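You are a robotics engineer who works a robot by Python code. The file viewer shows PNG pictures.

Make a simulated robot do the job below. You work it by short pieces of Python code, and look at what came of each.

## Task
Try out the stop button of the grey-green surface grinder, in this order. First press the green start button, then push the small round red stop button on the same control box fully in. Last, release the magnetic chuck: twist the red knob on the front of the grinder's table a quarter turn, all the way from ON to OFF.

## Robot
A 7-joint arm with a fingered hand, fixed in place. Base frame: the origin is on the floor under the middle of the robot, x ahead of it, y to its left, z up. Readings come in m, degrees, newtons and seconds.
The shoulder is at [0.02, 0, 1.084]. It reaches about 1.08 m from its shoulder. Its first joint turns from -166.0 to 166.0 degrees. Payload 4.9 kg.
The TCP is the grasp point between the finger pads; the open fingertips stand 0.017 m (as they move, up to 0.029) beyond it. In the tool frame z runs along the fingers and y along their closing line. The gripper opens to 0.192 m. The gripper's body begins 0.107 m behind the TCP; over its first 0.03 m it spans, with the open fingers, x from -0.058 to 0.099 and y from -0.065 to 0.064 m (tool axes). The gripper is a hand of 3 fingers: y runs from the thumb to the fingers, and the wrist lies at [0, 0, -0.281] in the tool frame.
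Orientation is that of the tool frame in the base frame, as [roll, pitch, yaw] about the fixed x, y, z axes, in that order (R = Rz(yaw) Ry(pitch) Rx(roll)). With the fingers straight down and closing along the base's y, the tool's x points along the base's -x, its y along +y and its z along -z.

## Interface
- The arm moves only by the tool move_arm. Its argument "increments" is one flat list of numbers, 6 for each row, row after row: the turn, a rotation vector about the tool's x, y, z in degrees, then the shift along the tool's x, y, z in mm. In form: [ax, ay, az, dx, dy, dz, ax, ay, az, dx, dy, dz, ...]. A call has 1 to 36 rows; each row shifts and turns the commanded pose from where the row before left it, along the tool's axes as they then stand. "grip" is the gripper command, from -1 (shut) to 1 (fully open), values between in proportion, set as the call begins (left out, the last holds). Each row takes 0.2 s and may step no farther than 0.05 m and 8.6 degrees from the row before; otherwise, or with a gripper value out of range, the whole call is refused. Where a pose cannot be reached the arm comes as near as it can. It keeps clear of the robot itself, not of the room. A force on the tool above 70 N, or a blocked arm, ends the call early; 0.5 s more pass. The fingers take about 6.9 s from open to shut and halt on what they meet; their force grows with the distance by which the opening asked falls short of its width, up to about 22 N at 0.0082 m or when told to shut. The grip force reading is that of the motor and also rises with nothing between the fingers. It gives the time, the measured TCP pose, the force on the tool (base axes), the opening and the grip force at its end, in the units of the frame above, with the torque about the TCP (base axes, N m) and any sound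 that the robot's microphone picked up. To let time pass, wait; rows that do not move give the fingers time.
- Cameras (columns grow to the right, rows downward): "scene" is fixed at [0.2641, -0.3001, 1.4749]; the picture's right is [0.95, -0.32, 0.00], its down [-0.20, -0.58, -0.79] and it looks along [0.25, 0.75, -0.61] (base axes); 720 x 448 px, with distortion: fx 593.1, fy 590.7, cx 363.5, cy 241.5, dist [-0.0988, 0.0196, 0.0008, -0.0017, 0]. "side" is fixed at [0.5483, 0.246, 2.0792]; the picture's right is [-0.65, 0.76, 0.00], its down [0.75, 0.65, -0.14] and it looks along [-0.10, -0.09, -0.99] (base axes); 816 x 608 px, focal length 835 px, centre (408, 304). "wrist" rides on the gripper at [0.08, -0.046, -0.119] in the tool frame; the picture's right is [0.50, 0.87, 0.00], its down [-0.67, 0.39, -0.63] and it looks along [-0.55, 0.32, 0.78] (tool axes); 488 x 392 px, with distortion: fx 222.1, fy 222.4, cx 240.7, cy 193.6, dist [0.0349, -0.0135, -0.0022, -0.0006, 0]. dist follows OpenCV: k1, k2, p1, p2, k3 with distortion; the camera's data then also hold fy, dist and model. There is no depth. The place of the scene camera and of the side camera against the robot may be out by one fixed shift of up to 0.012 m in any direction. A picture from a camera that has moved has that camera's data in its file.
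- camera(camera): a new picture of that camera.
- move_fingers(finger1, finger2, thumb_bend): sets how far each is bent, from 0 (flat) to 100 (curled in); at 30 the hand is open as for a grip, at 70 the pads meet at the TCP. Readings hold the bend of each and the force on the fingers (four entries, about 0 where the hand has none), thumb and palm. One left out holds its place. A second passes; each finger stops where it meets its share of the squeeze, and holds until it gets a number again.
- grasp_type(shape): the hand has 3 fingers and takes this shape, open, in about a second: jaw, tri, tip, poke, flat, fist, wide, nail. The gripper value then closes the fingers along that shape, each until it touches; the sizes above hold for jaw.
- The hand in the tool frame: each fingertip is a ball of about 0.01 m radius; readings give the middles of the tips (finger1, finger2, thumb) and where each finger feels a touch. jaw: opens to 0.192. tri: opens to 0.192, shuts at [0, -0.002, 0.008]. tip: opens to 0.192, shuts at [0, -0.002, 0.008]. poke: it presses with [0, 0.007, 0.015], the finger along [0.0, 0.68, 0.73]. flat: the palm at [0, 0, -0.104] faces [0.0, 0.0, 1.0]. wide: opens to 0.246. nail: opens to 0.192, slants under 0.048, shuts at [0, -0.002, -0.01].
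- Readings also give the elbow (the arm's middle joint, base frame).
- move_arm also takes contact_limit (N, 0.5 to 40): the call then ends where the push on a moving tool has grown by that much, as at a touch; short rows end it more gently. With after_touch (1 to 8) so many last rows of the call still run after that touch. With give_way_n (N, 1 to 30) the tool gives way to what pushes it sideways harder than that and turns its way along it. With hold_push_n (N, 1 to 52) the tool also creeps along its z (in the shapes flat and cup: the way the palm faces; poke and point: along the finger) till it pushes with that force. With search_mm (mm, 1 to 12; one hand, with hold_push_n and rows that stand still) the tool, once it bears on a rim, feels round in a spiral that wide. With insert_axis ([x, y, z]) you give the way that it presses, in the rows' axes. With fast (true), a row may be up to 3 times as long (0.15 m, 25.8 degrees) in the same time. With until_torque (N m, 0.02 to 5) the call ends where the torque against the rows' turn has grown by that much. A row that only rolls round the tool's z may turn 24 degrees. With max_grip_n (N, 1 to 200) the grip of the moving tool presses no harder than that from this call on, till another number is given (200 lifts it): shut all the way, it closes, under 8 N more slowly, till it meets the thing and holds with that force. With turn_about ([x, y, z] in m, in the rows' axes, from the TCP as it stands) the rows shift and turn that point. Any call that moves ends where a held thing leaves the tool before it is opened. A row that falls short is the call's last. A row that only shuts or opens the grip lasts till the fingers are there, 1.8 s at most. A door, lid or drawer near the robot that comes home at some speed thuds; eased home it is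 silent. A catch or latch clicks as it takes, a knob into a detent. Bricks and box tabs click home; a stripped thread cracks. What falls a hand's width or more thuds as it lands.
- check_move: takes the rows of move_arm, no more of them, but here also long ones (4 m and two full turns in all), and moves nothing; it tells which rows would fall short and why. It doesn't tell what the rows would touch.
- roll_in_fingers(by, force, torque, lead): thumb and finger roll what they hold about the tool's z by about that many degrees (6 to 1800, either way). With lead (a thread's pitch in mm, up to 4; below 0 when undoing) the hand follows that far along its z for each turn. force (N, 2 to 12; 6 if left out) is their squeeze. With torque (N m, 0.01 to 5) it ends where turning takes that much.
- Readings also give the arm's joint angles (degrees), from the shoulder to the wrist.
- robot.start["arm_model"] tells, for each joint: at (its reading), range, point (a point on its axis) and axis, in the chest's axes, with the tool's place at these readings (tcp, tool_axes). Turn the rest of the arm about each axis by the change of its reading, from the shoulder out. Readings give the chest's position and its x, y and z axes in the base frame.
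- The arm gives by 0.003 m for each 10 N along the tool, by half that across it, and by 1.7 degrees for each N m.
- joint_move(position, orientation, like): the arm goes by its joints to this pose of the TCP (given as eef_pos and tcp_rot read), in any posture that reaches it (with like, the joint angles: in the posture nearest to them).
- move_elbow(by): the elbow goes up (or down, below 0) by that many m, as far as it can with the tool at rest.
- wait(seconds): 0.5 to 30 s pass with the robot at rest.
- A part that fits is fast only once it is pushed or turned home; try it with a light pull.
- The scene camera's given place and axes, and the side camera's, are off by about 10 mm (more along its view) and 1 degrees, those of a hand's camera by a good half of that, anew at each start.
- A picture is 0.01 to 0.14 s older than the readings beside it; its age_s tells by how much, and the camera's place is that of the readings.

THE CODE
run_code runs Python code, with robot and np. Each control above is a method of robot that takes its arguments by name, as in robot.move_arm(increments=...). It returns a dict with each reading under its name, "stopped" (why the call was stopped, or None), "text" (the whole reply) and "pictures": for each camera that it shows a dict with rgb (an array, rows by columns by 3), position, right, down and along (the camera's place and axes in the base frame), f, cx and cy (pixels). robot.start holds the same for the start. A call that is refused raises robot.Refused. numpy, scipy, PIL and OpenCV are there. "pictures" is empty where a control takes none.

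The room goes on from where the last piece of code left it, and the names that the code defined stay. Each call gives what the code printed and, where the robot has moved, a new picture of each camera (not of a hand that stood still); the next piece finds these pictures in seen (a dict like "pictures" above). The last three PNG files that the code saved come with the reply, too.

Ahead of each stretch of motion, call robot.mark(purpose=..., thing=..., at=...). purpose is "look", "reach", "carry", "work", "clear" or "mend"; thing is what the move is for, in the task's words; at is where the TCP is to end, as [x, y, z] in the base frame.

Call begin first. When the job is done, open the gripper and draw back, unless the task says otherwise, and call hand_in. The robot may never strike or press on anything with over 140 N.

Request:
begin()

```text
The code runs in /workdir/runs/start0.
time: 0.0
eef_pos: [0.4238, 0.3329, 1.1608]
tcp_rot: [180.0, 0.0, 179.9]
wrist_force: [0.2, -0.9, -0.8]
wrist_torque: [-0.02, -0.01, 0.01]
grip_width: 0.1919
grasp_force: 0.0
shape: jaw
bend: [30.0, 30.0, 30.0]
finger forces: [0.1, 0.1, 0.1, 0.1, 0.1, 0.0]
fingertips: [[0.0912, 0.0533, 0.0083], [-0.0909, 0.0531, 0.0083], [0.0003, -0.1064, 0.0083]]
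joint angles: [-47.0, 5.5, 7.1, 81.4, 0.0, 86.0, -43.0]
elbow: [0.0852, 0.0731, 1.4327]
chest position: [0.0012, 0.0, 1.0838]
chest axes: [[1.0, -0.0004, 0.0], [0.0004, 1.0, -0.0001], [0.0, 0.0001, 1.0]]
at 0 s; pictures: scene, wrist, side
```

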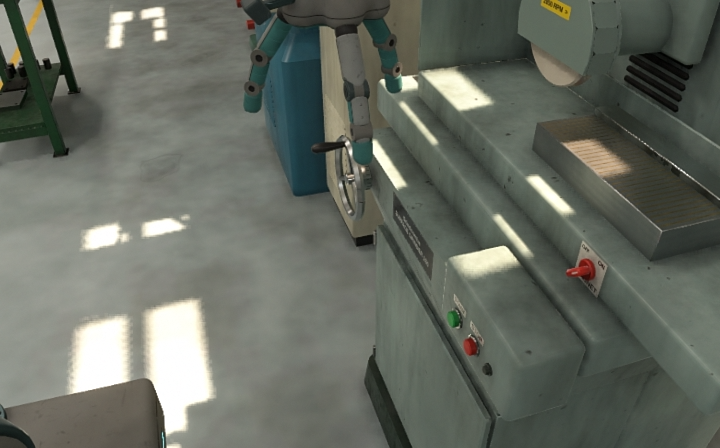

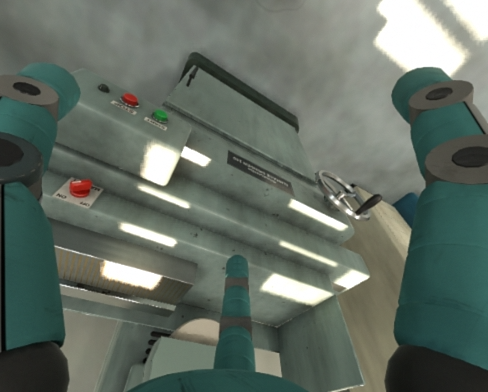

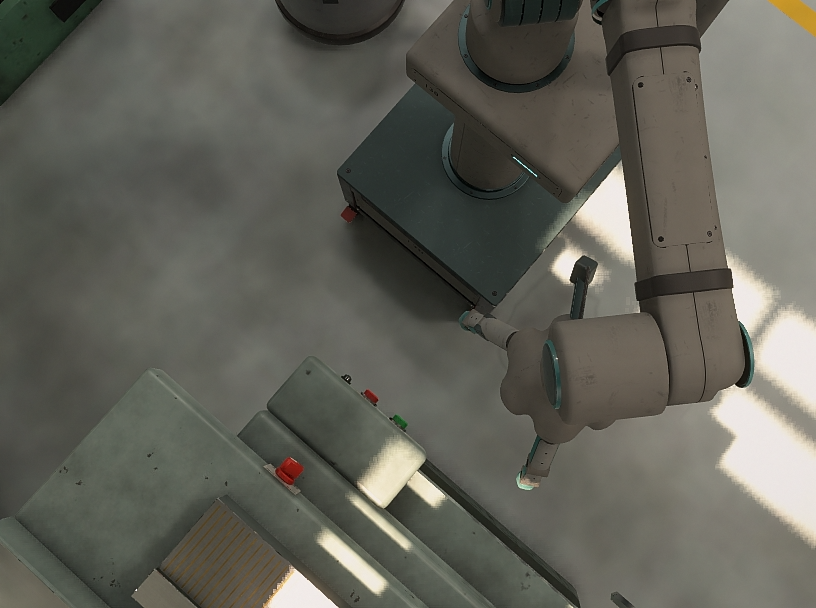

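```python
import cv2, json
from PIL import Image
S=robot.start
print(S.keys())
for k,v in S['pictures'].items():
    print(k,{a:b for a,b in v.items() if a!='rgb'})
print(S['arm_model'])
def crop(p,box,sc,name):
    im=Image.fromarray(np.asarray(p['rgb']).astype(np.uint8)).crop(box)
    im=im.resize((im.width*sc,im.height*sc),Image.BICUBIC); im.save(name)
P=S['pictures']
crop(P['scene'],(430,230,630,400),5,'a.png')
crop(P['side'],(250,340,450,510),5,'b.png')
crop(P['wrist'],(40,60,200,220),6,'c.png')
```

```text
dict_keys(['stopped', 'text', 'time', 'eef_pos', 'tcp_rot', 'wrist_force', 'wrist_torque', 'grip_width', 'grasp_force', 'shape', 'bend', 'finger forces', 'fingertips', 'joint angles', 'elbow', 'chest position', 'chest axes', 'pictures', 'arm_model'])
scene {'position': array([ 0.2641, -0.3001,  1.4749]), 'right': array([ 0.9473, -0.3203,  0.    ]), 'down': array([-0.195 , -0.5768, -0.7933]), 'along': array([ 0.2541,  0.7515, -0.6089]), 'f': 593.1, 'cx': 363.5, 'cy': 241.5, 'fy': 590.7, 'dist': array([-0.0988,  0.0196,  0.0008, -0.0017,  0.    ]), 'model': 'radial', 'age_s': 0.032}
wrist {'position': array([0.3443, 0.2874, 1.2792]), 'right': array([-4.994e-01,  8.664e-01,  2.000e-04]), 'down': array([0.6718, 0.3872, 0.6315]), 'along': array([ 0.547 ,  0.3155, -0.7754]), 'f': 222.1, 'cx': 240.7, 'cy': 193.6, 'fy': 222.4, 'dist': array([ 0.0349, -0.0135, -0.0022, -0.0006,  0.    ]), 'model': 'radial', 'age_s': 0.041}
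side {'position': array([0.5483, 0.246 , 2.0792]), 'right': array([-0.6531,  0.7573,  0.    ]), 'down': array([ 0.7503,  0.647 , -0.1361]), 'along': array([-0.103 , -0.0889, -0.9907]), 'f': 835.2, 'cx': 408.0, 'cy': 304.0, 'age_s': 0.027}
{'at': [-46.99, 5.49, 7.08, 81.4, -0.01, 86.03, -42.98], 'range': [[-164.0, 164.0], [-84.0, 118.0], [-26.0, 95.0], [2.0, 147.0], [-164.0, 164.0], [-115.0, 115.0], [-172.0, 172.0]], 'point': [[0.02, -0.0001, -0.1732], [0.02, -0.0001, 0.0002], [0.0317, 0.0126, 0.1803], [0.0849, 0.0696, 0.3482], [0.1785, 0.1699, 0.3784], [0.4233, 0.3324, 0.3586], [0.4234, 0.3324, 0.2886]], 'axis': [[0.0, 0.0001, -1.0], [-0.7313, 0.6821, 0.0], [-0.7313, 0.6821, 0.0], [-0.7313, 0.6821, 0.0], [0.6804, 0.7295, -0.0691], [-0.7313, 0.6821, -0.0001], [0.0001, 0.0001, -1.0]], 'slides': [False, False, False, False, False, False, False], 'tcp': [0.4234, 0.3324, 0.0774], 'tool_axes': [[-1.0, 0.0005, -0.0001], [0.0005, 1.0, 0.0001], [0.0001, 0.0001, -1.0]]}
at 0 s; pictures: a.png, b.png, c.png
```

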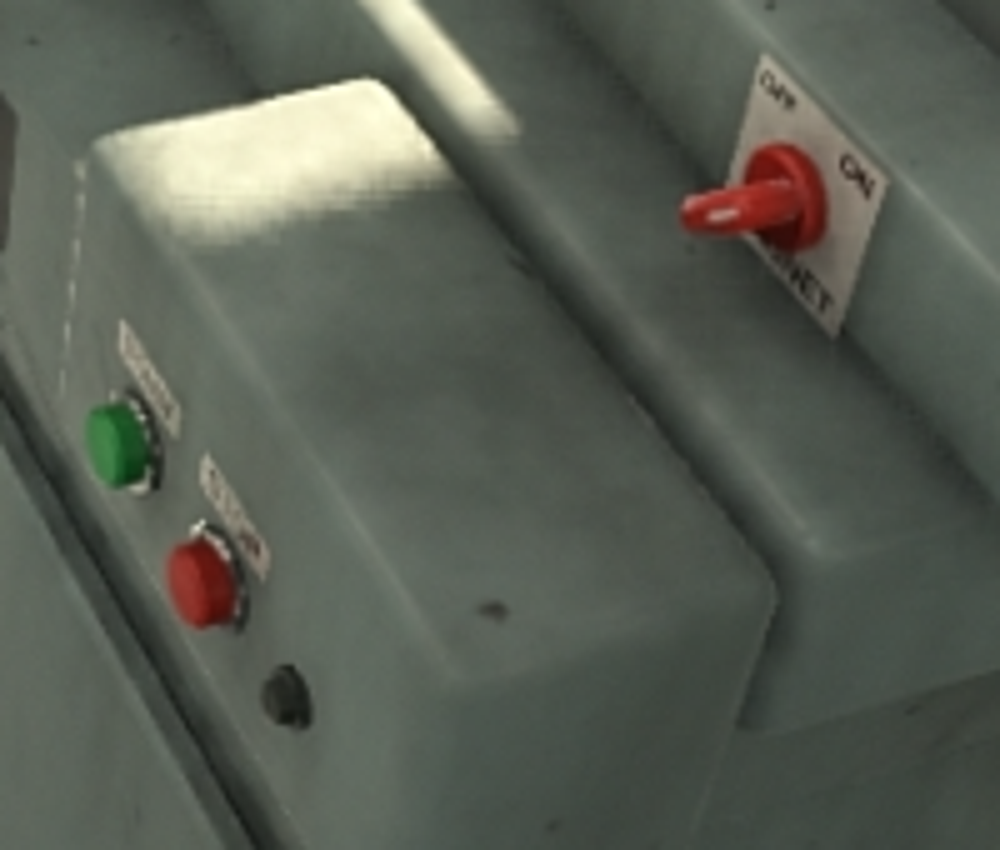

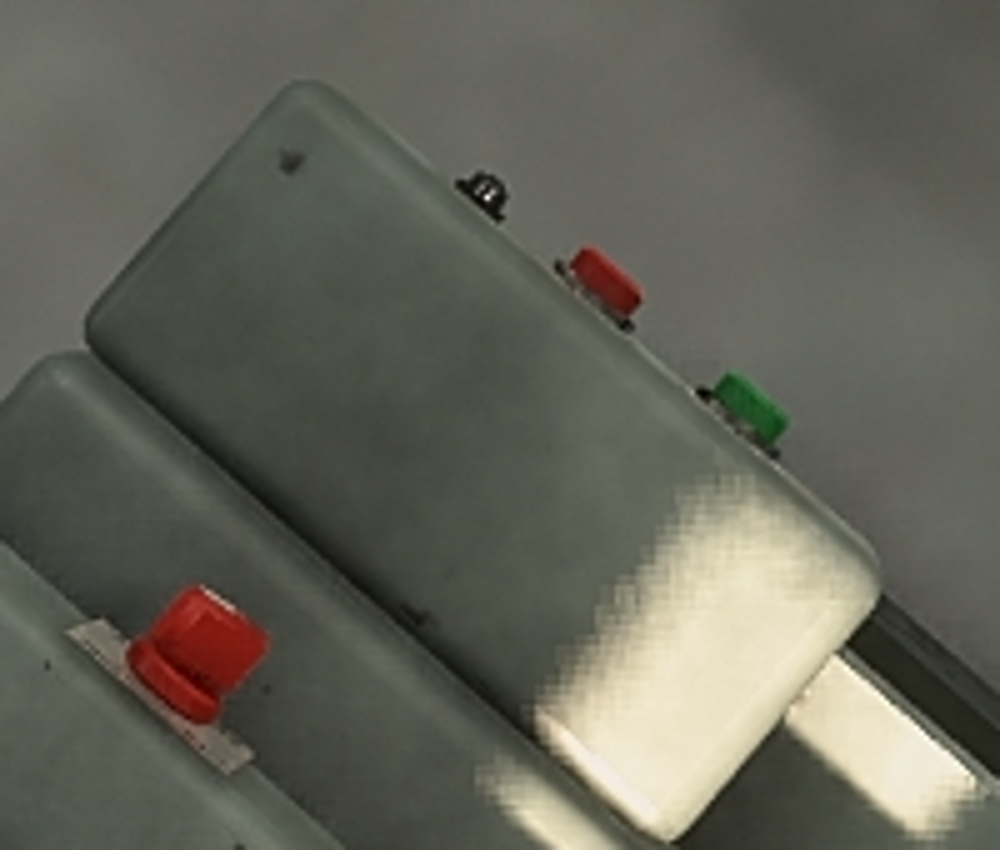

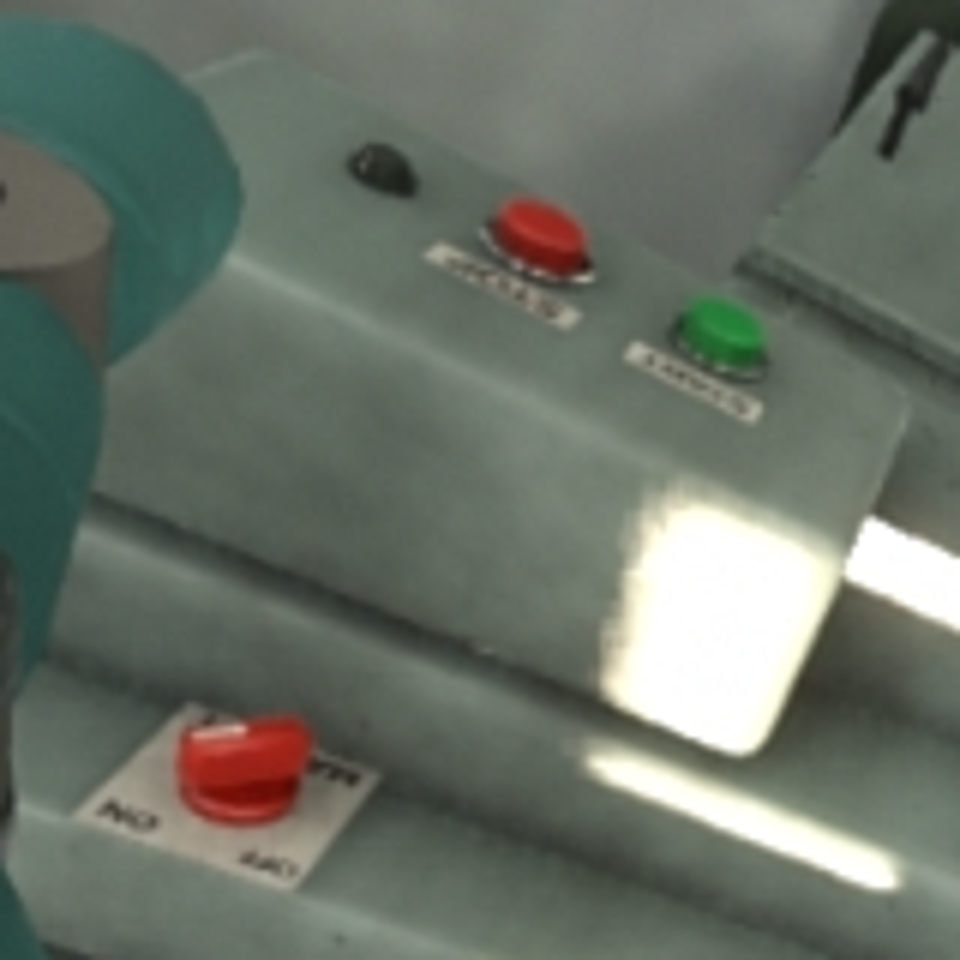

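```python
from scipy.spatial.transform import Rotation as Rot
from scipy.optimize import least_squares
np.set_printoptions(precision=4,suppress=True)
def Kd(p):
    K=np.array([[p['f'],0,p['cx']],[0,p.get('fy',p['f']),p['cy']],[0,0,1.]])
    return K,np.array(p.get('dist',np.zeros(5)),float)
def ray(p,uv):
    K,d=Kd(p)
    x=cv2.undistortPointsIter(np.array([[uv]],float),K,d,None,None,(3,100,1e-10))[0,0]
    v=p['right']*x[0]+p['down']*x[1]+p['along']
    return np.array(p['position'],float),v/np.linalg.norm(v)
def proj(p,X):
    K,d=Kd(p)
    X=np.atleast_2d(X)-p['position']
    c=np.stack([X@p['right'],X@p['down'],X@p['along']],1)
    return cv2.projectPoints(c,np.zeros(3),np.zeros(3),K,d)[0][:,0].squeeze()
def tri(obs):
    A=np.zeros((3,3));b=np.zeros(3);rs=[]
    for p,uv in obs:
        o,v=ray(p,uv);M=np.eye(3)-np.outer(v,v);A+=M;b+=M@o;rs.append((o,M))
    X=np.linalg.solve(A,b)
    return X,[round(float(np.linalg.norm(M@(X-o)))*1000,1) for o,M in rs]
sc=lambda x,y:(430+x/5-.5,230+y/5-.5)
sd=lambda x,y:(250+x/5-.5,340+y/5-.5)
wr=lambda x,y:(40+x/6-.5,60+y/6-.5)
pts={'green':(sc(107,447),sd(760,398),wr(724,322)),
'red':(sc(190,585),sd(615,273),wr(541,225)),
'lamp':(sc(272,697),sd(494,180),wr(383,160)),
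'plateON':(sc(888,180),sd(67,633),wr(75,818)),
'plateOFF':(sc(765,53),sd(227,774),wr(294,889)),
'plateBR':(sc(835,337),sd(102,619),wr(190,703)),
'knobmark':(sc(722,214),sd(218,598),wr(218,730)),
}
for k,(a,b,c) in pts.items():
    print(k,*tri([(P['scene'],a),(P['side'],b),(P['wrist'],c)]), tri([(P['scene'],a),(P['side'],b)])[0],tri([(P['scene'],a),(P['wrist'],c)])[0])
crop(P['scene'],(220,0,420,180),5,'a.png')
crop(P['side'],(440,290,640,500),5,'b.png')
R0=Rot.from_euler('xyz',S['tcp_rot'],degrees=True).as_matrix()
for t in S['fingertips']:
    X=np.array(S['eef_pos'])+R0@np.array(t)
    print(X,(proj(P['scene'],X)+.5-(220,0))*5,(proj(P['side'],X)+.5-(440,290))*5,proj(P['wrist'],X))
```

```text
green [0.5592 0.2338 0.8668] [17.6, 7.0, 13.4] [0.5645 0.2337 0.875 ] [0.5618 0.2308 0.8659]
red [0.559  0.1788 0.8659] [17.1, 6.5, 13.3] [0.5643 0.179  0.8738] [0.5613 0.1758 0.8651]
lamp [0.5621 0.1355 0.8666] [16.4, 6.1, 12.0] [0.5666 0.1351 0.8751] [0.5652 0.1331 0.8648]
plateON [0.7204 0.1378 0.9961] [17.1, 9.1, 11.8] [0.722  0.1384 1.0069] [0.727  0.1341 0.9936]
plateOFF [0.7208 0.1926 0.9958] [18.1, 9.4, 12.3] [0.722  0.1923 1.008 ] [0.7287 0.1898 0.9925]
plateBR [0.7193 0.1378 0.9425] [17.5, 8.5, 12.5] [0.7213 0.1382 0.9538] [0.7251 0.1343 0.94  ]
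knobmark [0.6908 0.16   0.9751] [17.2, 8.5, 12.4] [0.6932 0.1605 0.9859] [0.6964 0.1566 0.9728]
[0.3327 0.3864 1.1525] [ 95.201  593.7252] [954.7066 320.7993] [408.8092 102.1567]
[0.5148 0.3858 1.1525] [787.2383 495.7134] [429.489  951.9832] [240.806  266.2922]
[0.4233 0.2265 1.1525] [636.388  841.6406] [141.8635 160.8433] [69.462  99.4059]
at 0 s; pictures: a.png, b.png
```

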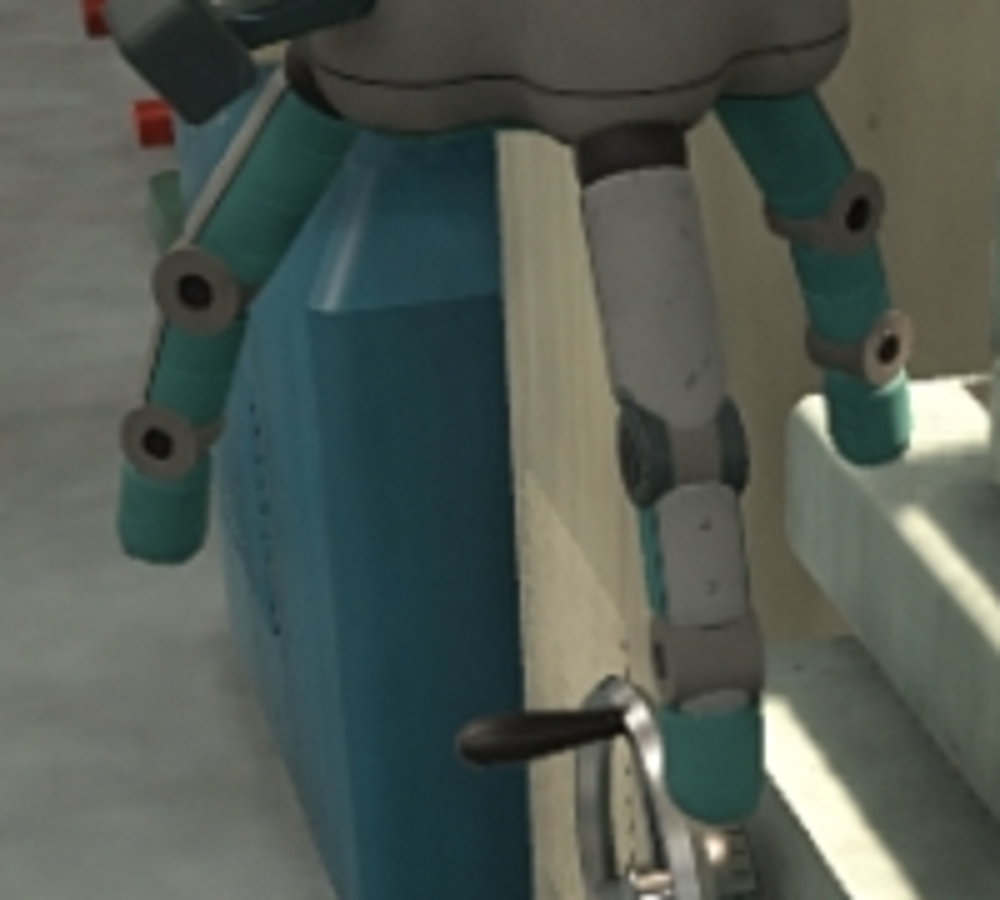

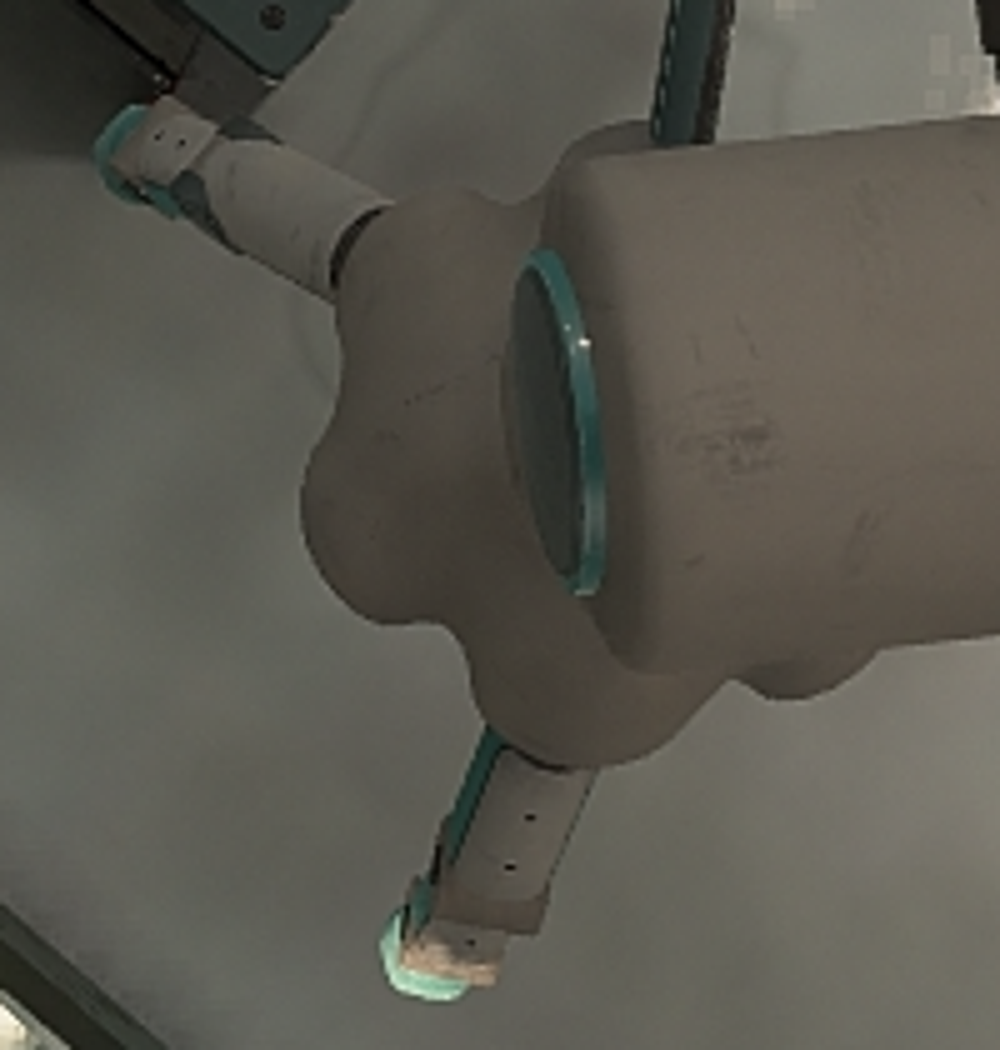

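```python
crop(P['wrist'],(0,40,488,300),3,'a.png')
crop(P['scene'],(340,100,720,448),3,'b.png')
crop(P['side'],(100,330,640,608),3,'c.png')
```

```text
at 0 s; pictures: a.png, b.png, c.png
```

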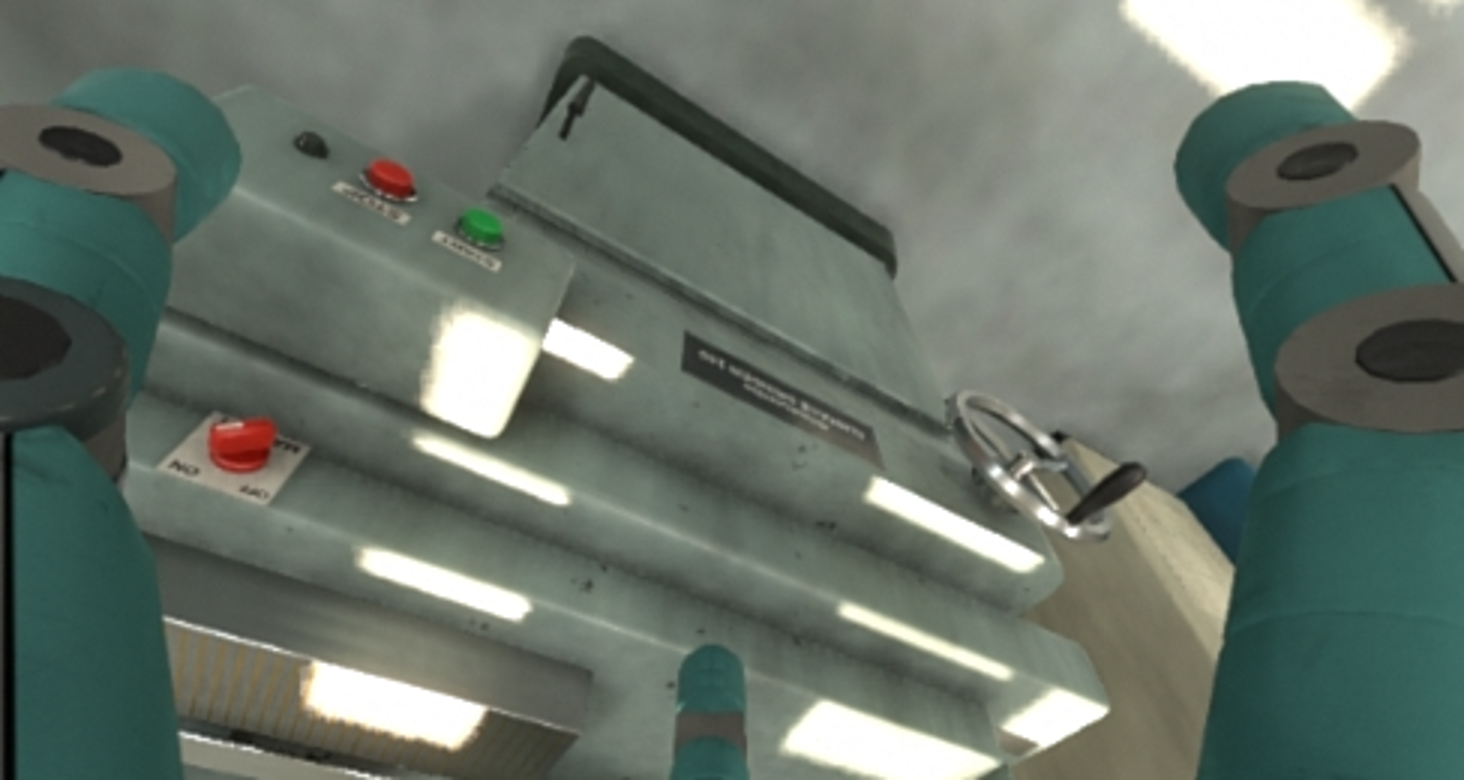

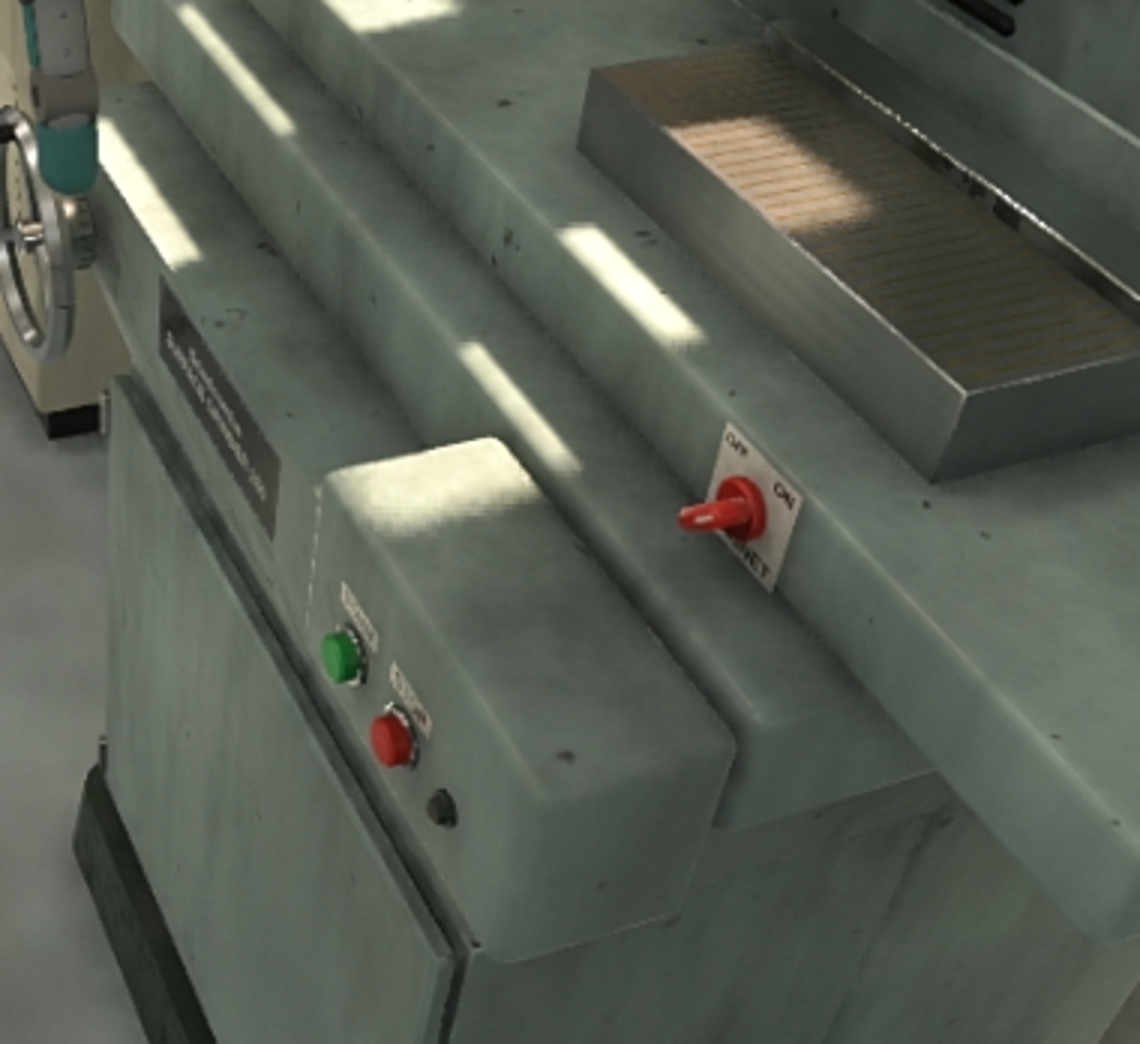

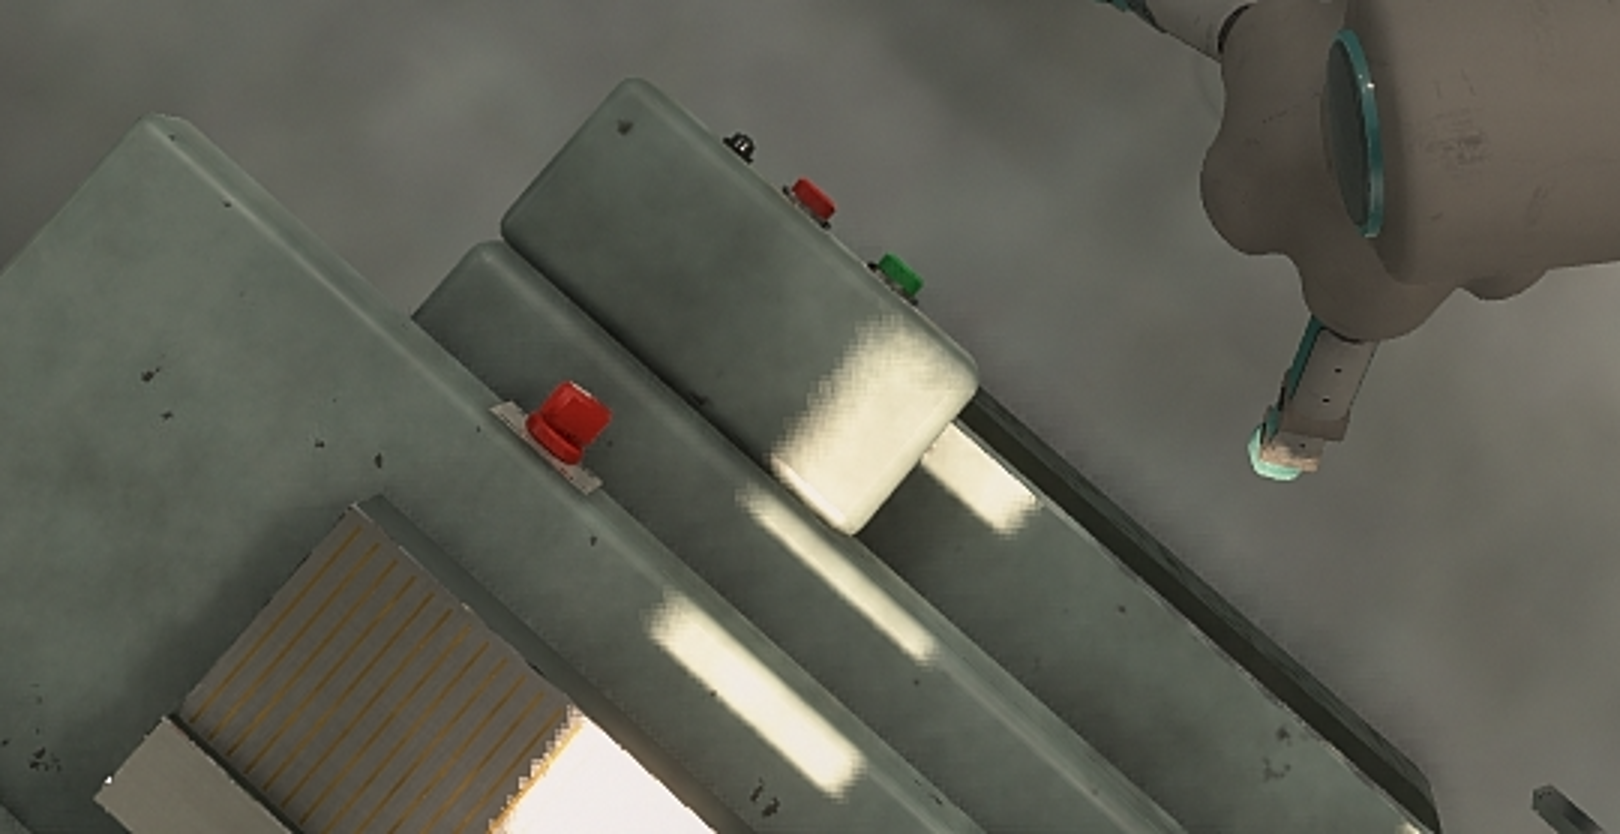

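```python
w3=lambda x,y:(x/3-.5,40+y/3-.5)
s3=lambda x,y:(340+x/3-.5,100+y/3-.5)
d3=lambda x,y:(100+x/3-.5,330+y/3-.5)
def pose(r): return np.array(r['eef_pos']),Rot.from_euler('xyz',r['tcp_rot'],degrees=True).as_matrix()
# observations: name -> list of (camname, picture, uv, sigma)
OBS={}
def add(n,c,p,uv,s=0.7): OBS.setdefault(n,[]).append((c,p,np.array(uv,float),s))
for k,(a,b,c) in pts.items():
    s=1.2 if k in('lamp',) else 0.6
    add(k,'scene',P['scene'],a,s);add(k,'side',P['side'],b,s);add(k,'wrist',P['wrist'],c,s)
more={'boxspot':(s3(565,756),d3(624,127),None),
'chuckNR_top':(s3(966,393),d3(355,506),None),
'chuckNR_bot':(s3(933,481),d3(379,494),None),
'spot1':(s3(926,505),d3(379,461),None),
'spot2':(s3(985,535),d3(319,443),None),
'spot3':(s3(1055,736),d3(227,204),None),
'spot4':(s3(1115,822),d3(172,136),None),
'spot5':(s3(732,393),d3(593,540),w3(290,529)),
'spot6':(s3(289,413),d3(1122,609),None),
'spot7':(s3(645,237),d3(765,798),w3(478,624)),
'spot8':(s3(219,324),d3(1284,734),w3(802,449)),
'chuckFL_top':(s3(593,70),None,w3(579,733)),
'chuckFL_bot':(s3(578,148),None,w3(593,673)),
'nameTL':(s3(162,277),None,w3(885,470)),
'nameBL':(s3(160,354),None,w3(872,428)),
'nameTR':(s3(280,461),None,w3(681,370)),
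'nameBR':(s3(274,541),None,w3(686,330)),
'spot9':(s3(265,247),None,w3(825,525)),
}
for k,t in more.items():
    for c,uv in zip(('scene','side','wrist'),t):
        if uv is not None: add(k,c,P[c],uv,0.8)
KN=[]
T0=[np.array(S['eef_pos'])+R0@np.array(t) for t in S['fingertips']]
for X,uv in zip(T0,[(163,522),(870,427),(714,777)]): KN.append((X,'scene',P['scene'],np.array((220+uv[0]/5-.5,uv[1]/5-.5)),1.2))
for X,uv in zip(T0[1:],[(425,957),(140,150)]): KN.append((X,'side',P['side'],np.array((440+uv[0]/5-.5,290+uv[1]/5-.5)),1.5))
KN.append((T0[1],'wrist',P['wrist'],np.array(w3(711,677)),1.5))
def corr(c,p,x):
    i={'scene':0,'side':6,'wrist':12}[c]
    A=np.stack([p['right'],p['down'],p['along']],1)
    U,_,Vt=np.linalg.svd(A);A=U@Vt
    B=A@Rot.from_rotvec(x[i+3:i+6]).as_matrix()
    q={k:v for k,v in p.items()}
    q['position']=p['position']+A@x[i:i+3];q['right'],q['down'],q['along']=B.T
    return q
LEVEL=[('spot1','spot2'),('spot1','spot5'),('spot1','spot7'),('spot1','spot3'),('chuckNR_top','chuckFL_top'),('chuckNR_bot','chuckFL_bot'),('nameTL','nameTR'),('nameBL','nameBR'),('green','red'),('plateON','plateOFF')]
FIX=[]
def bundle():
    names=list(OBS)
    X0=np.concatenate([tri([(p,uv) for c,p,uv,s in OBS[n]])[0] for n in names])
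    sig=np.array(([.008,.008,.012]+[np.radians(.8)]*3)*2+[.004,.004,.006]+[np.radians(.5)]*3)
    def f(x):
        r=[x[:18]/sig];cache={}
        def cc(c,p):
            if id(p) not in cache: cache[id(p)]=corr(c,p,x)
            return cache[id(p)]
        Xs=dict(zip(names,x[18:].reshape(-1,3)))
        for n in names:
            for c,p,uv,s in OBS[n]: r.append((proj(cc(c,p),Xs[n])-uv)/s)
        for X,c,p,uv,s in KN: r.append((proj(cc(c,p),X)-uv)/s)
        for a,b in LEVEL: r.append([(Xs[a][2]-Xs[b][2])/.001])
        for n,i,v,s in FIX: r.append([(Xs[n][i]-v)/s])
        return np.concatenate(r)
    res=least_squares(f,np.concatenate([np.zeros(18),X0]),x_scale=.01,loss='soft_l1',f_scale=2)
    C=np.linalg.inv(res.jac.T@res.jac);sd_=np.sqrt(np.diag(C))
    print('cost',res.cost,len(res.fun),'max',np.abs(res.fun).max())
    return res.x[:18],dict(zip(names,res.x[18:].reshape(-1,3))),dict(zip(names,sd_[18:].reshape(-1,3)))
cx,XS,SD=bundle()
print(cx.reshape(3,6)*[1000,1000,1000,57.3,57.3,57.3])
for n in XS: print(n,XS[n],SD[n]*1000)
```

```text
cost 9.332650388608482 160 max 1.7387254095894709
[[-1.3362  3.0696 13.0257 -0.8377 -1.3911 -0.3081]
 [ 3.9149  0.8293  5.5517 -0.0008 -0.1811  0.1843]
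 [ 3.2902  2.6834  7.3924 -0.1722  0.0941 -0.3079]]
green [0.5554 0.2385 0.8534] [2.0011 1.9584 3.293 ]
red [0.5555 0.1831 0.8534] [2.063  2.0315 3.2885]
lamp [0.5588 0.1398 0.8549] [2.3764 2.3372 3.8958]
plateON [0.7149 0.1443 0.9879] [2.486  2.1951 2.769 ]
plateOFF [0.7146 0.1988 0.9877] [2.4141 2.0281 2.7521]
plateBR [0.7141 0.144  0.9342] [2.6238 2.2783 3.2007]
knobmark [0.6856 0.166  0.9666] [2.3318 2.0758 2.831 ]
boxspot [0.5896 0.0995 0.9215] [2.2166 2.353  3.2628]
chuckNR_top [0.7713 0.1327 1.0384] [2.8523 2.3945 2.8003]
chuckNR_bot [0.771  0.1323 0.9918] [2.9499 2.4524 3.1171]
spot1 [0.7609 0.1227 0.9899] [2.8685 2.4637 2.8592]
spot2 [0.772  0.0986 0.9898] [2.9886 2.5811 2.9655]
spot3 [0.7231 0.0003 0.9898] [2.9178 2.8856 2.9341]
spot4 [ 0.7176 -0.038   0.9877] [3.0505 3.0908 3.2456]
spot5 [0.7263 0.2138 0.9898] [2.5174 2.0736 2.8545]
spot6 [0.6094 0.4207 0.8536] [2.3768 2.6397 4.0827]
spot7 [0.7582 0.3379 0.9904] [2.7207 2.1552 2.9113]
spot8 [0.6038 0.5153 0.8527] [2.5086 3.0404 4.0938]
chuckFL_top [0.772  0.4263 1.0386] [3.5079 2.9117 2.8524]
chuckFL_bot [0.7719 0.4279 0.9916] [3.5649 3.0618 3.1741]
nameTL [0.5964 0.5961 0.8378] [3.355  5.0612 4.7177]
nameBL [0.5963 0.5954 0.7774] [3.5408 5.2915 5.426 ]
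nameTR [0.5962 0.4002 0.8379] [2.8877 3.2475 4.6469]
nameBR [0.596  0.4006 0.7775] [3.1428 3.5261 5.3685]
spot9 [0.6579 0.5756 0.8604] [4.4749 6.3275 6.1291]
at 0 s; pictures: none, as the robot has not moved
```

```python
robot.mark(purpose="reach",thing="green start button",at=[0.51,0.2385,0.858])
r=robot.grasp_type(shape='poke')
print(r['text'])
```

```text
time: 1.6
eef_pos: [0.4238, 0.3329, 1.1608]
tcp_rot: [180.0, 0.0, 180.0]
wrist_force: [0.0, 0.0, 0.6]
wrist_torque: [-0.01, -0.01, 0.02]
grip_width: 0.0
grasp_force: 0.0
shape: poke
bend: [77.0, 76.0, 91.0]
finger forces: [0.0, 0.1, 0.0, 0.0, 0.1, 0.0]
fingertips: [[0.0217, 0.0132, -0.0364], [-0.0234, 0.0138, -0.0347], [0.0003, 0.0025, 0.0065]]
joint angles: [-47.0, 5.5, 7.1, 81.4, 0.0, 86.0, -43.0]
elbow: [0.0852, 0.0731, 1.4327]
chest position: [0.0012, 0.0, 1.0838]
chest axes: [[1.0, -0.0004, 0.0], [0.0004, 1.0, -0.0001], [0.0, 0.0001, 1.0]]
at 2 s; pictures: scene, wrist, side
```

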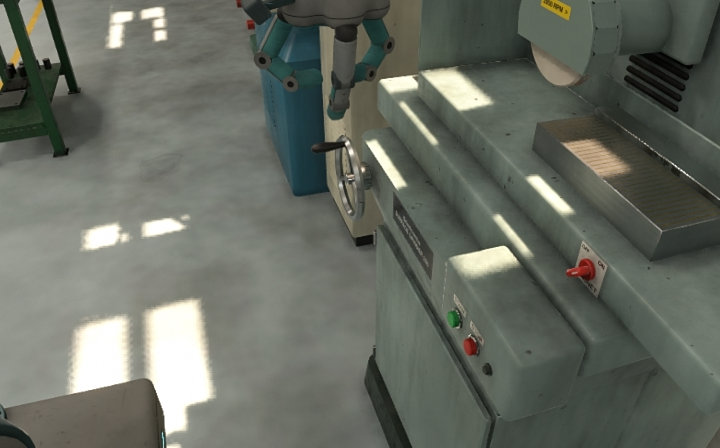

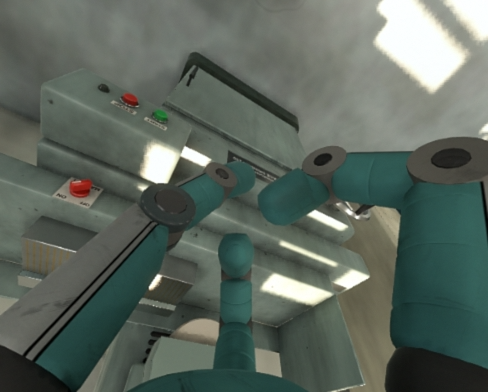

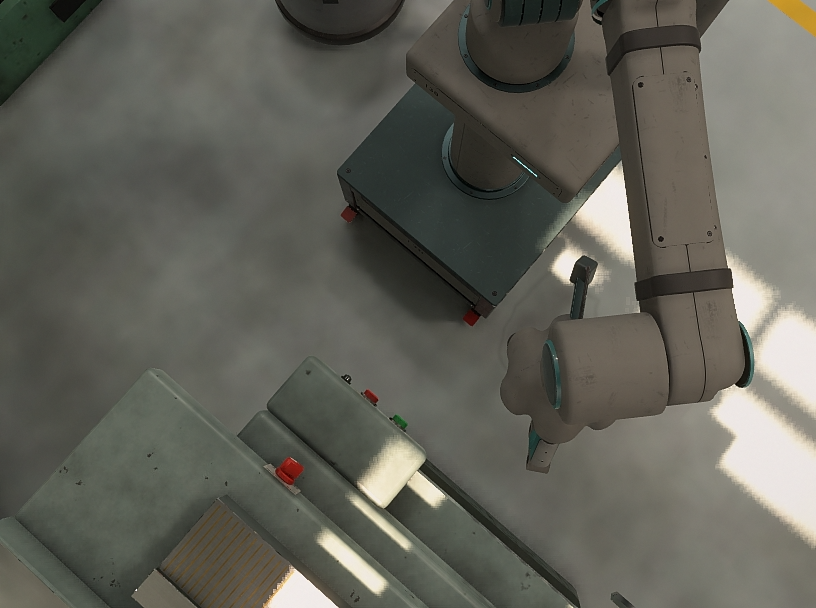

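```python
P1=dict(seen)
crop(P1['scene'],(220,0,420,180),5,'a.png')
AM=S['arm_model'];CH=np.array(S['chest position']);CA=np.array(S['chest axes']).T
q0=np.array(AM['at']);PT=np.array(AM['point']);AX=np.array(AM['axis']);AX/=np.linalg.norm(AX,axis=1)[:,None];RG=np.array(AM['range'])
def fk(q):
    R=np.eye(3);t=np.zeros(3);js=[]
    for i in range(7):
        js.append(CH+CA@(R@PT[i]+t))
        Ri=Rot.from_rotvec(AX[i]*np.radians(q[i]-q0[i])).as_matrix()
        t=t+R@(PT[i]-Ri@PT[i]);R=R@Ri
    return CH+CA@(R@np.array(AM['tcp'])+t),CA@R@np.array(AM['tool_axes']).T,np.array(js)
def ik(p,R,qs):
    def f(q):
        a,B,_=fk(q)
        return np.concatenate([(a-p)*1000,Rot.from_matrix(B@R.T).as_rotvec()*300,(q-qs)*0.01])
    s=least_squares(f,np.clip(qs,RG[:,0]+1e-3,RG[:,1]-1e-3),bounds=(RG[:,0],RG[:,1]))
    return s.x,np.linalg.norm(s.fun[:6])
def Rpoke(tilt,yaw=0,roll=0):
    t=np.radians(tilt)
    z=np.array([np.cos(t),0,-np.sin(t)]);x=np.array([0,1.,0]);y=np.cross(z,x)
    return Rot.from_euler('z',yaw,degrees=True).as_matrix()@np.stack([x,y,z],1)@Rot.from_euler('z',roll,degrees=True).as_matrix()
for tilt,yaw,roll in [(43,0,0),(35,0,0),(30,0,0),(20,0,0),(30,10,0),(30,15,20)]:
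    for dx in(-.05,0):
        q,e=ik(XS['green']+[dx,0,0],Rpoke(tilt,yaw,roll),q0)
        print(tilt,yaw,roll,dx,q.round(),round(e,2),fk(q)[2][5])
# finger joints from the scene picture
def onplane(p,uv,P0,n):
    o,v=ray(p,uv);return o+v*((P0-o)@n)/(v@n)
pc=corr('scene',P['scene'],cx);p0=np.array(S['eef_pos'])
u=R0@np.array([.864,.504,0]);n=np.cross(u,[0,0,1])
for uv in[(320,95),(195,290),(157,441),(163,522)]:
    X=onplane(pc,(220+uv[0]/5-.5,uv[1]/5-.5),p0,n)-p0;print(X@u,-X[2])
    X=onplane(pc,(220+uv[0]/5-.5,uv[1]/5-.5),p0+n*0.011*np.sign(n@(pc['position']-p0)),n)-p0;print('   side face',X@u,-X[2])
```

```text
43 0 0 -0.05 [-42.  11.  16. 119.  83. -29. -51.] 0.01 [0.2998 0.2385 1.0452]
43 0 0 0 [-37.  16.  14. 113.  84. -26. -56.] 0.01 [0.3498 0.2385 1.0452]
35 0 0 -0.05 [-47.   8.  26. 116.  72. -39. -36.] 0.0 [0.275  0.2385 1.0147]
35 0 0 0 [-42.  12.  25. 110.  69. -36. -38.] 0.0 [0.325  0.2385 1.0147]
30 0 0 -0.05 [-49.   7.  32. 114.  67. -45. -29.] 0.0 [0.2619 0.2385 0.994 ]
30 0 0 0 [-44.  11.  31. 108.  64. -42. -31.] 0.0 [0.3119 0.2385 0.994 ]
20 0 0 -0.05 [-53.   8.  42. 109.  62. -58. -20.] 0.0 [0.2411 0.2385 0.9496]
20 0 0 0 [-47.  11.  41. 104.  57. -55. -22.] 0.0 [0.2911 0.2385 0.9496]
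30 10 0 -0.05 [-47.  -1.  40. 115.  51. -41. -23.] 0.0 [0.2655 0.1962 0.994 ]
30 10 0 0 [-41.   3.  40. 109.  47. -38. -24.] 0.0 [0.3155 0.1962 0.994 ]
30 15 20 -0.05 [-45.  -9.  49. 113.  43. -38.  -1.] 0.01 [0.2701 0.1755 0.994 ]
30 15 20 0 [-39.  -4.  49. 107.  38. -35.  -0.] 0.01 [0.3201 0.1755 0.994 ]
0.055658877206547414 -0.09990291724279632
   side face 0.051484936974490726 -0.10352660146213988
0.09056414835614147 -0.05263421491973652
   side face 0.08576966647448135 -0.057098236358878784
0.10493798871065338 -0.013876302314058453
   side face 0.09988797044978856 -0.019029357192317686
0.10612828835983687 0.007466035304745322
   side face 0.10105710909710901 0.0019335589535627307
at 2 s; pictures: a.png
```

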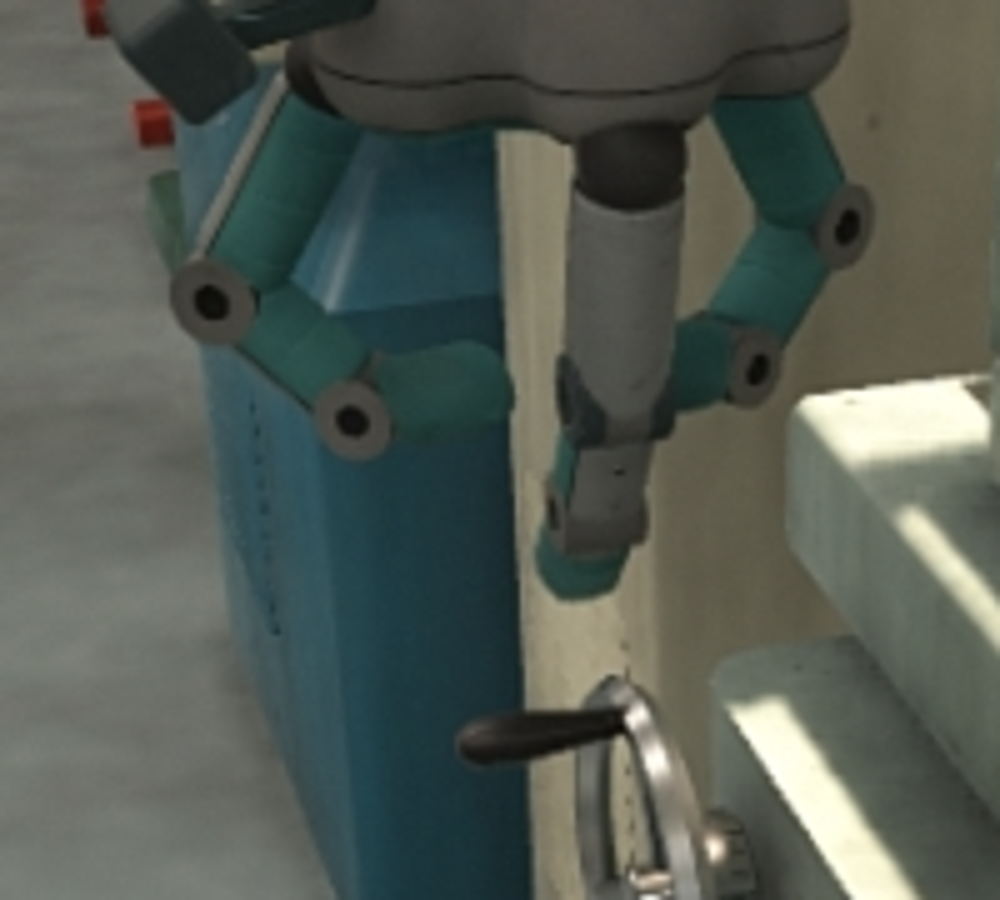

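```python
def rows_from(p,R,poses):
    out=[]
    for p2,R2 in poses:
        out+=list(Rot.from_matrix(R.T@R2).as_rotvec(degrees=True))+list(R.T@(np.array(p2)-p)*1000)
        p,R=np.array(p2),R2
    return [float(v) for v in out]
def ease(n,ramp=3):
    w=np.array([min(1,(i+1)/(ramp+1),(n-i)/(ramp+1)) for i in range(n)]);return np.cumsum(w)/w.sum()
def slerp(R,R2,s): return R@Rot.from_rotvec(Rot.from_matrix(R.T@R2).as_rotvec()*s).as_matrix()
def line(p,R,p2,R2,n,ramp=3): return [(p+(np.array(p2)-p)*s,slerp(R,R2,s)) for s in ease(n,ramp)]
TIP=np.array([0.0003,0.0025,0.0065])
RP=Rpoke(32,0,0)
pc_,Rc_=pose(r)
pre=XS['green']+[-0.01-0.03,0,0]-RP@TIP
inc=rows_from(pc_,Rc_,line(pc_,Rc_,pre,RP,17))
a=np.array(inc).reshape(-1,6);print(pre,np.linalg.norm(a[:,:3],axis=1).max(),np.linalg.norm(a[:,3:],axis=1).max())
c=robot.check_move(increments=inc);print(c['text'])
```

```text
[0.5085 0.2382 0.8547] 7.399571595256705 23.67286182301521
every row is in reach
fingertips at the last pose, as now bent (base frame): [[0.485, 0.26, 0.885], [0.485, 0.215, 0.885], [0.516, 0.238, 0.854]]
at 2 s; pictures: scene, wrist, side
```

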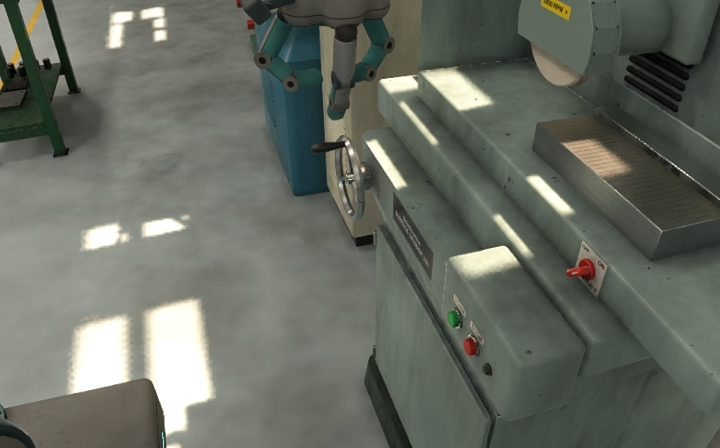

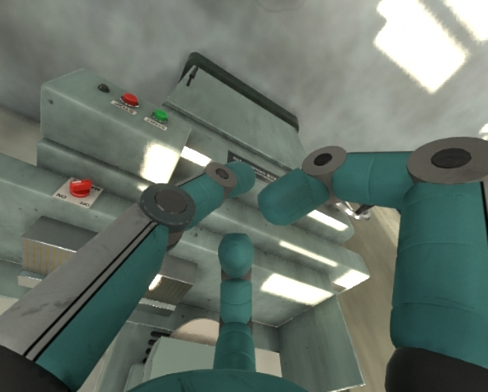

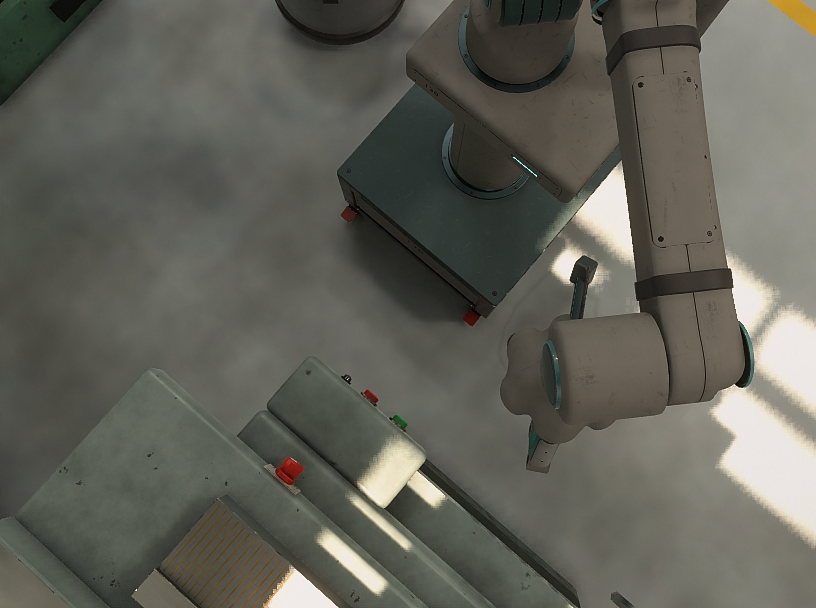

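```python
def track(poses,q):
    out=[]
    for p,R in poses:
        q,e=ik(p,R,q);out.append((q,e))
    return out
for q,e in track(line(pc_,Rc_,pre,RP,17),q0): print(q.round(),round(e,1))
KC=np.array([0.693,0.1715,0.961])
def Rknob(ang,th,ph=0):
    # ang: -45 ON, +45 OFF (counter-clockwise seen from the robot)
    t=np.radians(th);z=np.array([np.cos(t),0,-np.sin(t)]);y=np.array([0,-1.,0]);x=np.cross(y,z)
    return Rot.from_euler('x',-ang,degrees=True).as_matrix()@Rot.from_euler('z',ph,degrees=True).as_matrix()@np.stack([x,y,z],1)
for th in(15,20,25):
    q=np.array([-20,20,30,80,20,-40,120.])
    for ang in(-45,-20,0,20,45):
        R=Rknob(ang,th);q,e=ik(KC-R@[0,-.005,.011],R,q);print(th,ang,q.round(),round(e,1))
```

```text
[-47.   4.   8.  83.  -0.  84. -42.] 0.0
[-46.   2.   9.  86.  -0.  80. -39.] 0.0
[-46.  -1.  10.  91.  -1.  74. -35.] 0.0
[-45.  -5.  12.  96.  -2.  65. -29.] 0.0
[-45.  -9.  15. 102.  -3.  57. -23.] 0.0
[-45. -13.  17. 107.  -6.  49. -15.] 0.0
[-45. -16.  20. 112. -11.  40.  -6.] 0.0
[-45. -19.  23. 117. -18.  32.   7.] 0.0
[-45. -23.  30. 120. -30.  25.  25.] 0.0
[-44. -31.  44. 118. -47.  20.  46.] 0.0
[-43. -43.  62. 113. -63.  20.  66.] 0.0
[-42. -54.  79. 108. -75.  21.  83.] 0.0
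[-41. -64.  93. 104. -85.  24.  97.] 0.0
[ -39.  -60.   95.  103. -102.   27.  120.] 0.0
[ -39.  -54.   95.  101. -111.   31.  133.] 0.0
[ -39.  -50.   95.  100. -115.   34.  141.] 0.0
[ -39.  -48.   95.   99. -116.   36.  144.] 0.0
15 -45 [-26.   6.  39. 105.  19. -50. 126.] 0.0
15 -20 [-28.   7.  33. 105.  32. -45.  93.] 0.0
15 0 [-30.  10.  29. 105.  43. -45.  65.] 0.0
15 20 [-32.  14.  25. 104.  52. -48.  40.] 0.0
15 45 [-34.  18.  23. 101.  57. -56.  13.] 0.0
20 -45 [-23.   4.  38. 107.  12. -45. 130.] 0.0
20 -20 [-27.   6.  30. 107.  31. -37.  92.] 0.0
20 0 [-29.  10.  24. 106.  48. -38.  59.] 0.0
20 20 [-31.  15.  20. 104.  60. -43.  32.] 0.0
20 45 [-34.  21.  18. 101.  66. -53.   6.] 0.0
25 -45 [-21.   3.  36. 108.   4. -40. 136.] 0.0
25 -20 [-25.   6.  26. 108.  31. -30.  91.] 0.0
25 0 [-27.  12.  17. 108.  55. -31.  51.] 0.0
25 20 [-30.  17.  13. 105.  69. -39.  22.] 0.0
25 45 [-34.  24.  11. 101.  74. -52.  -2.] 0.0
at 2 s; pictures: none, as the robot has not moved
```

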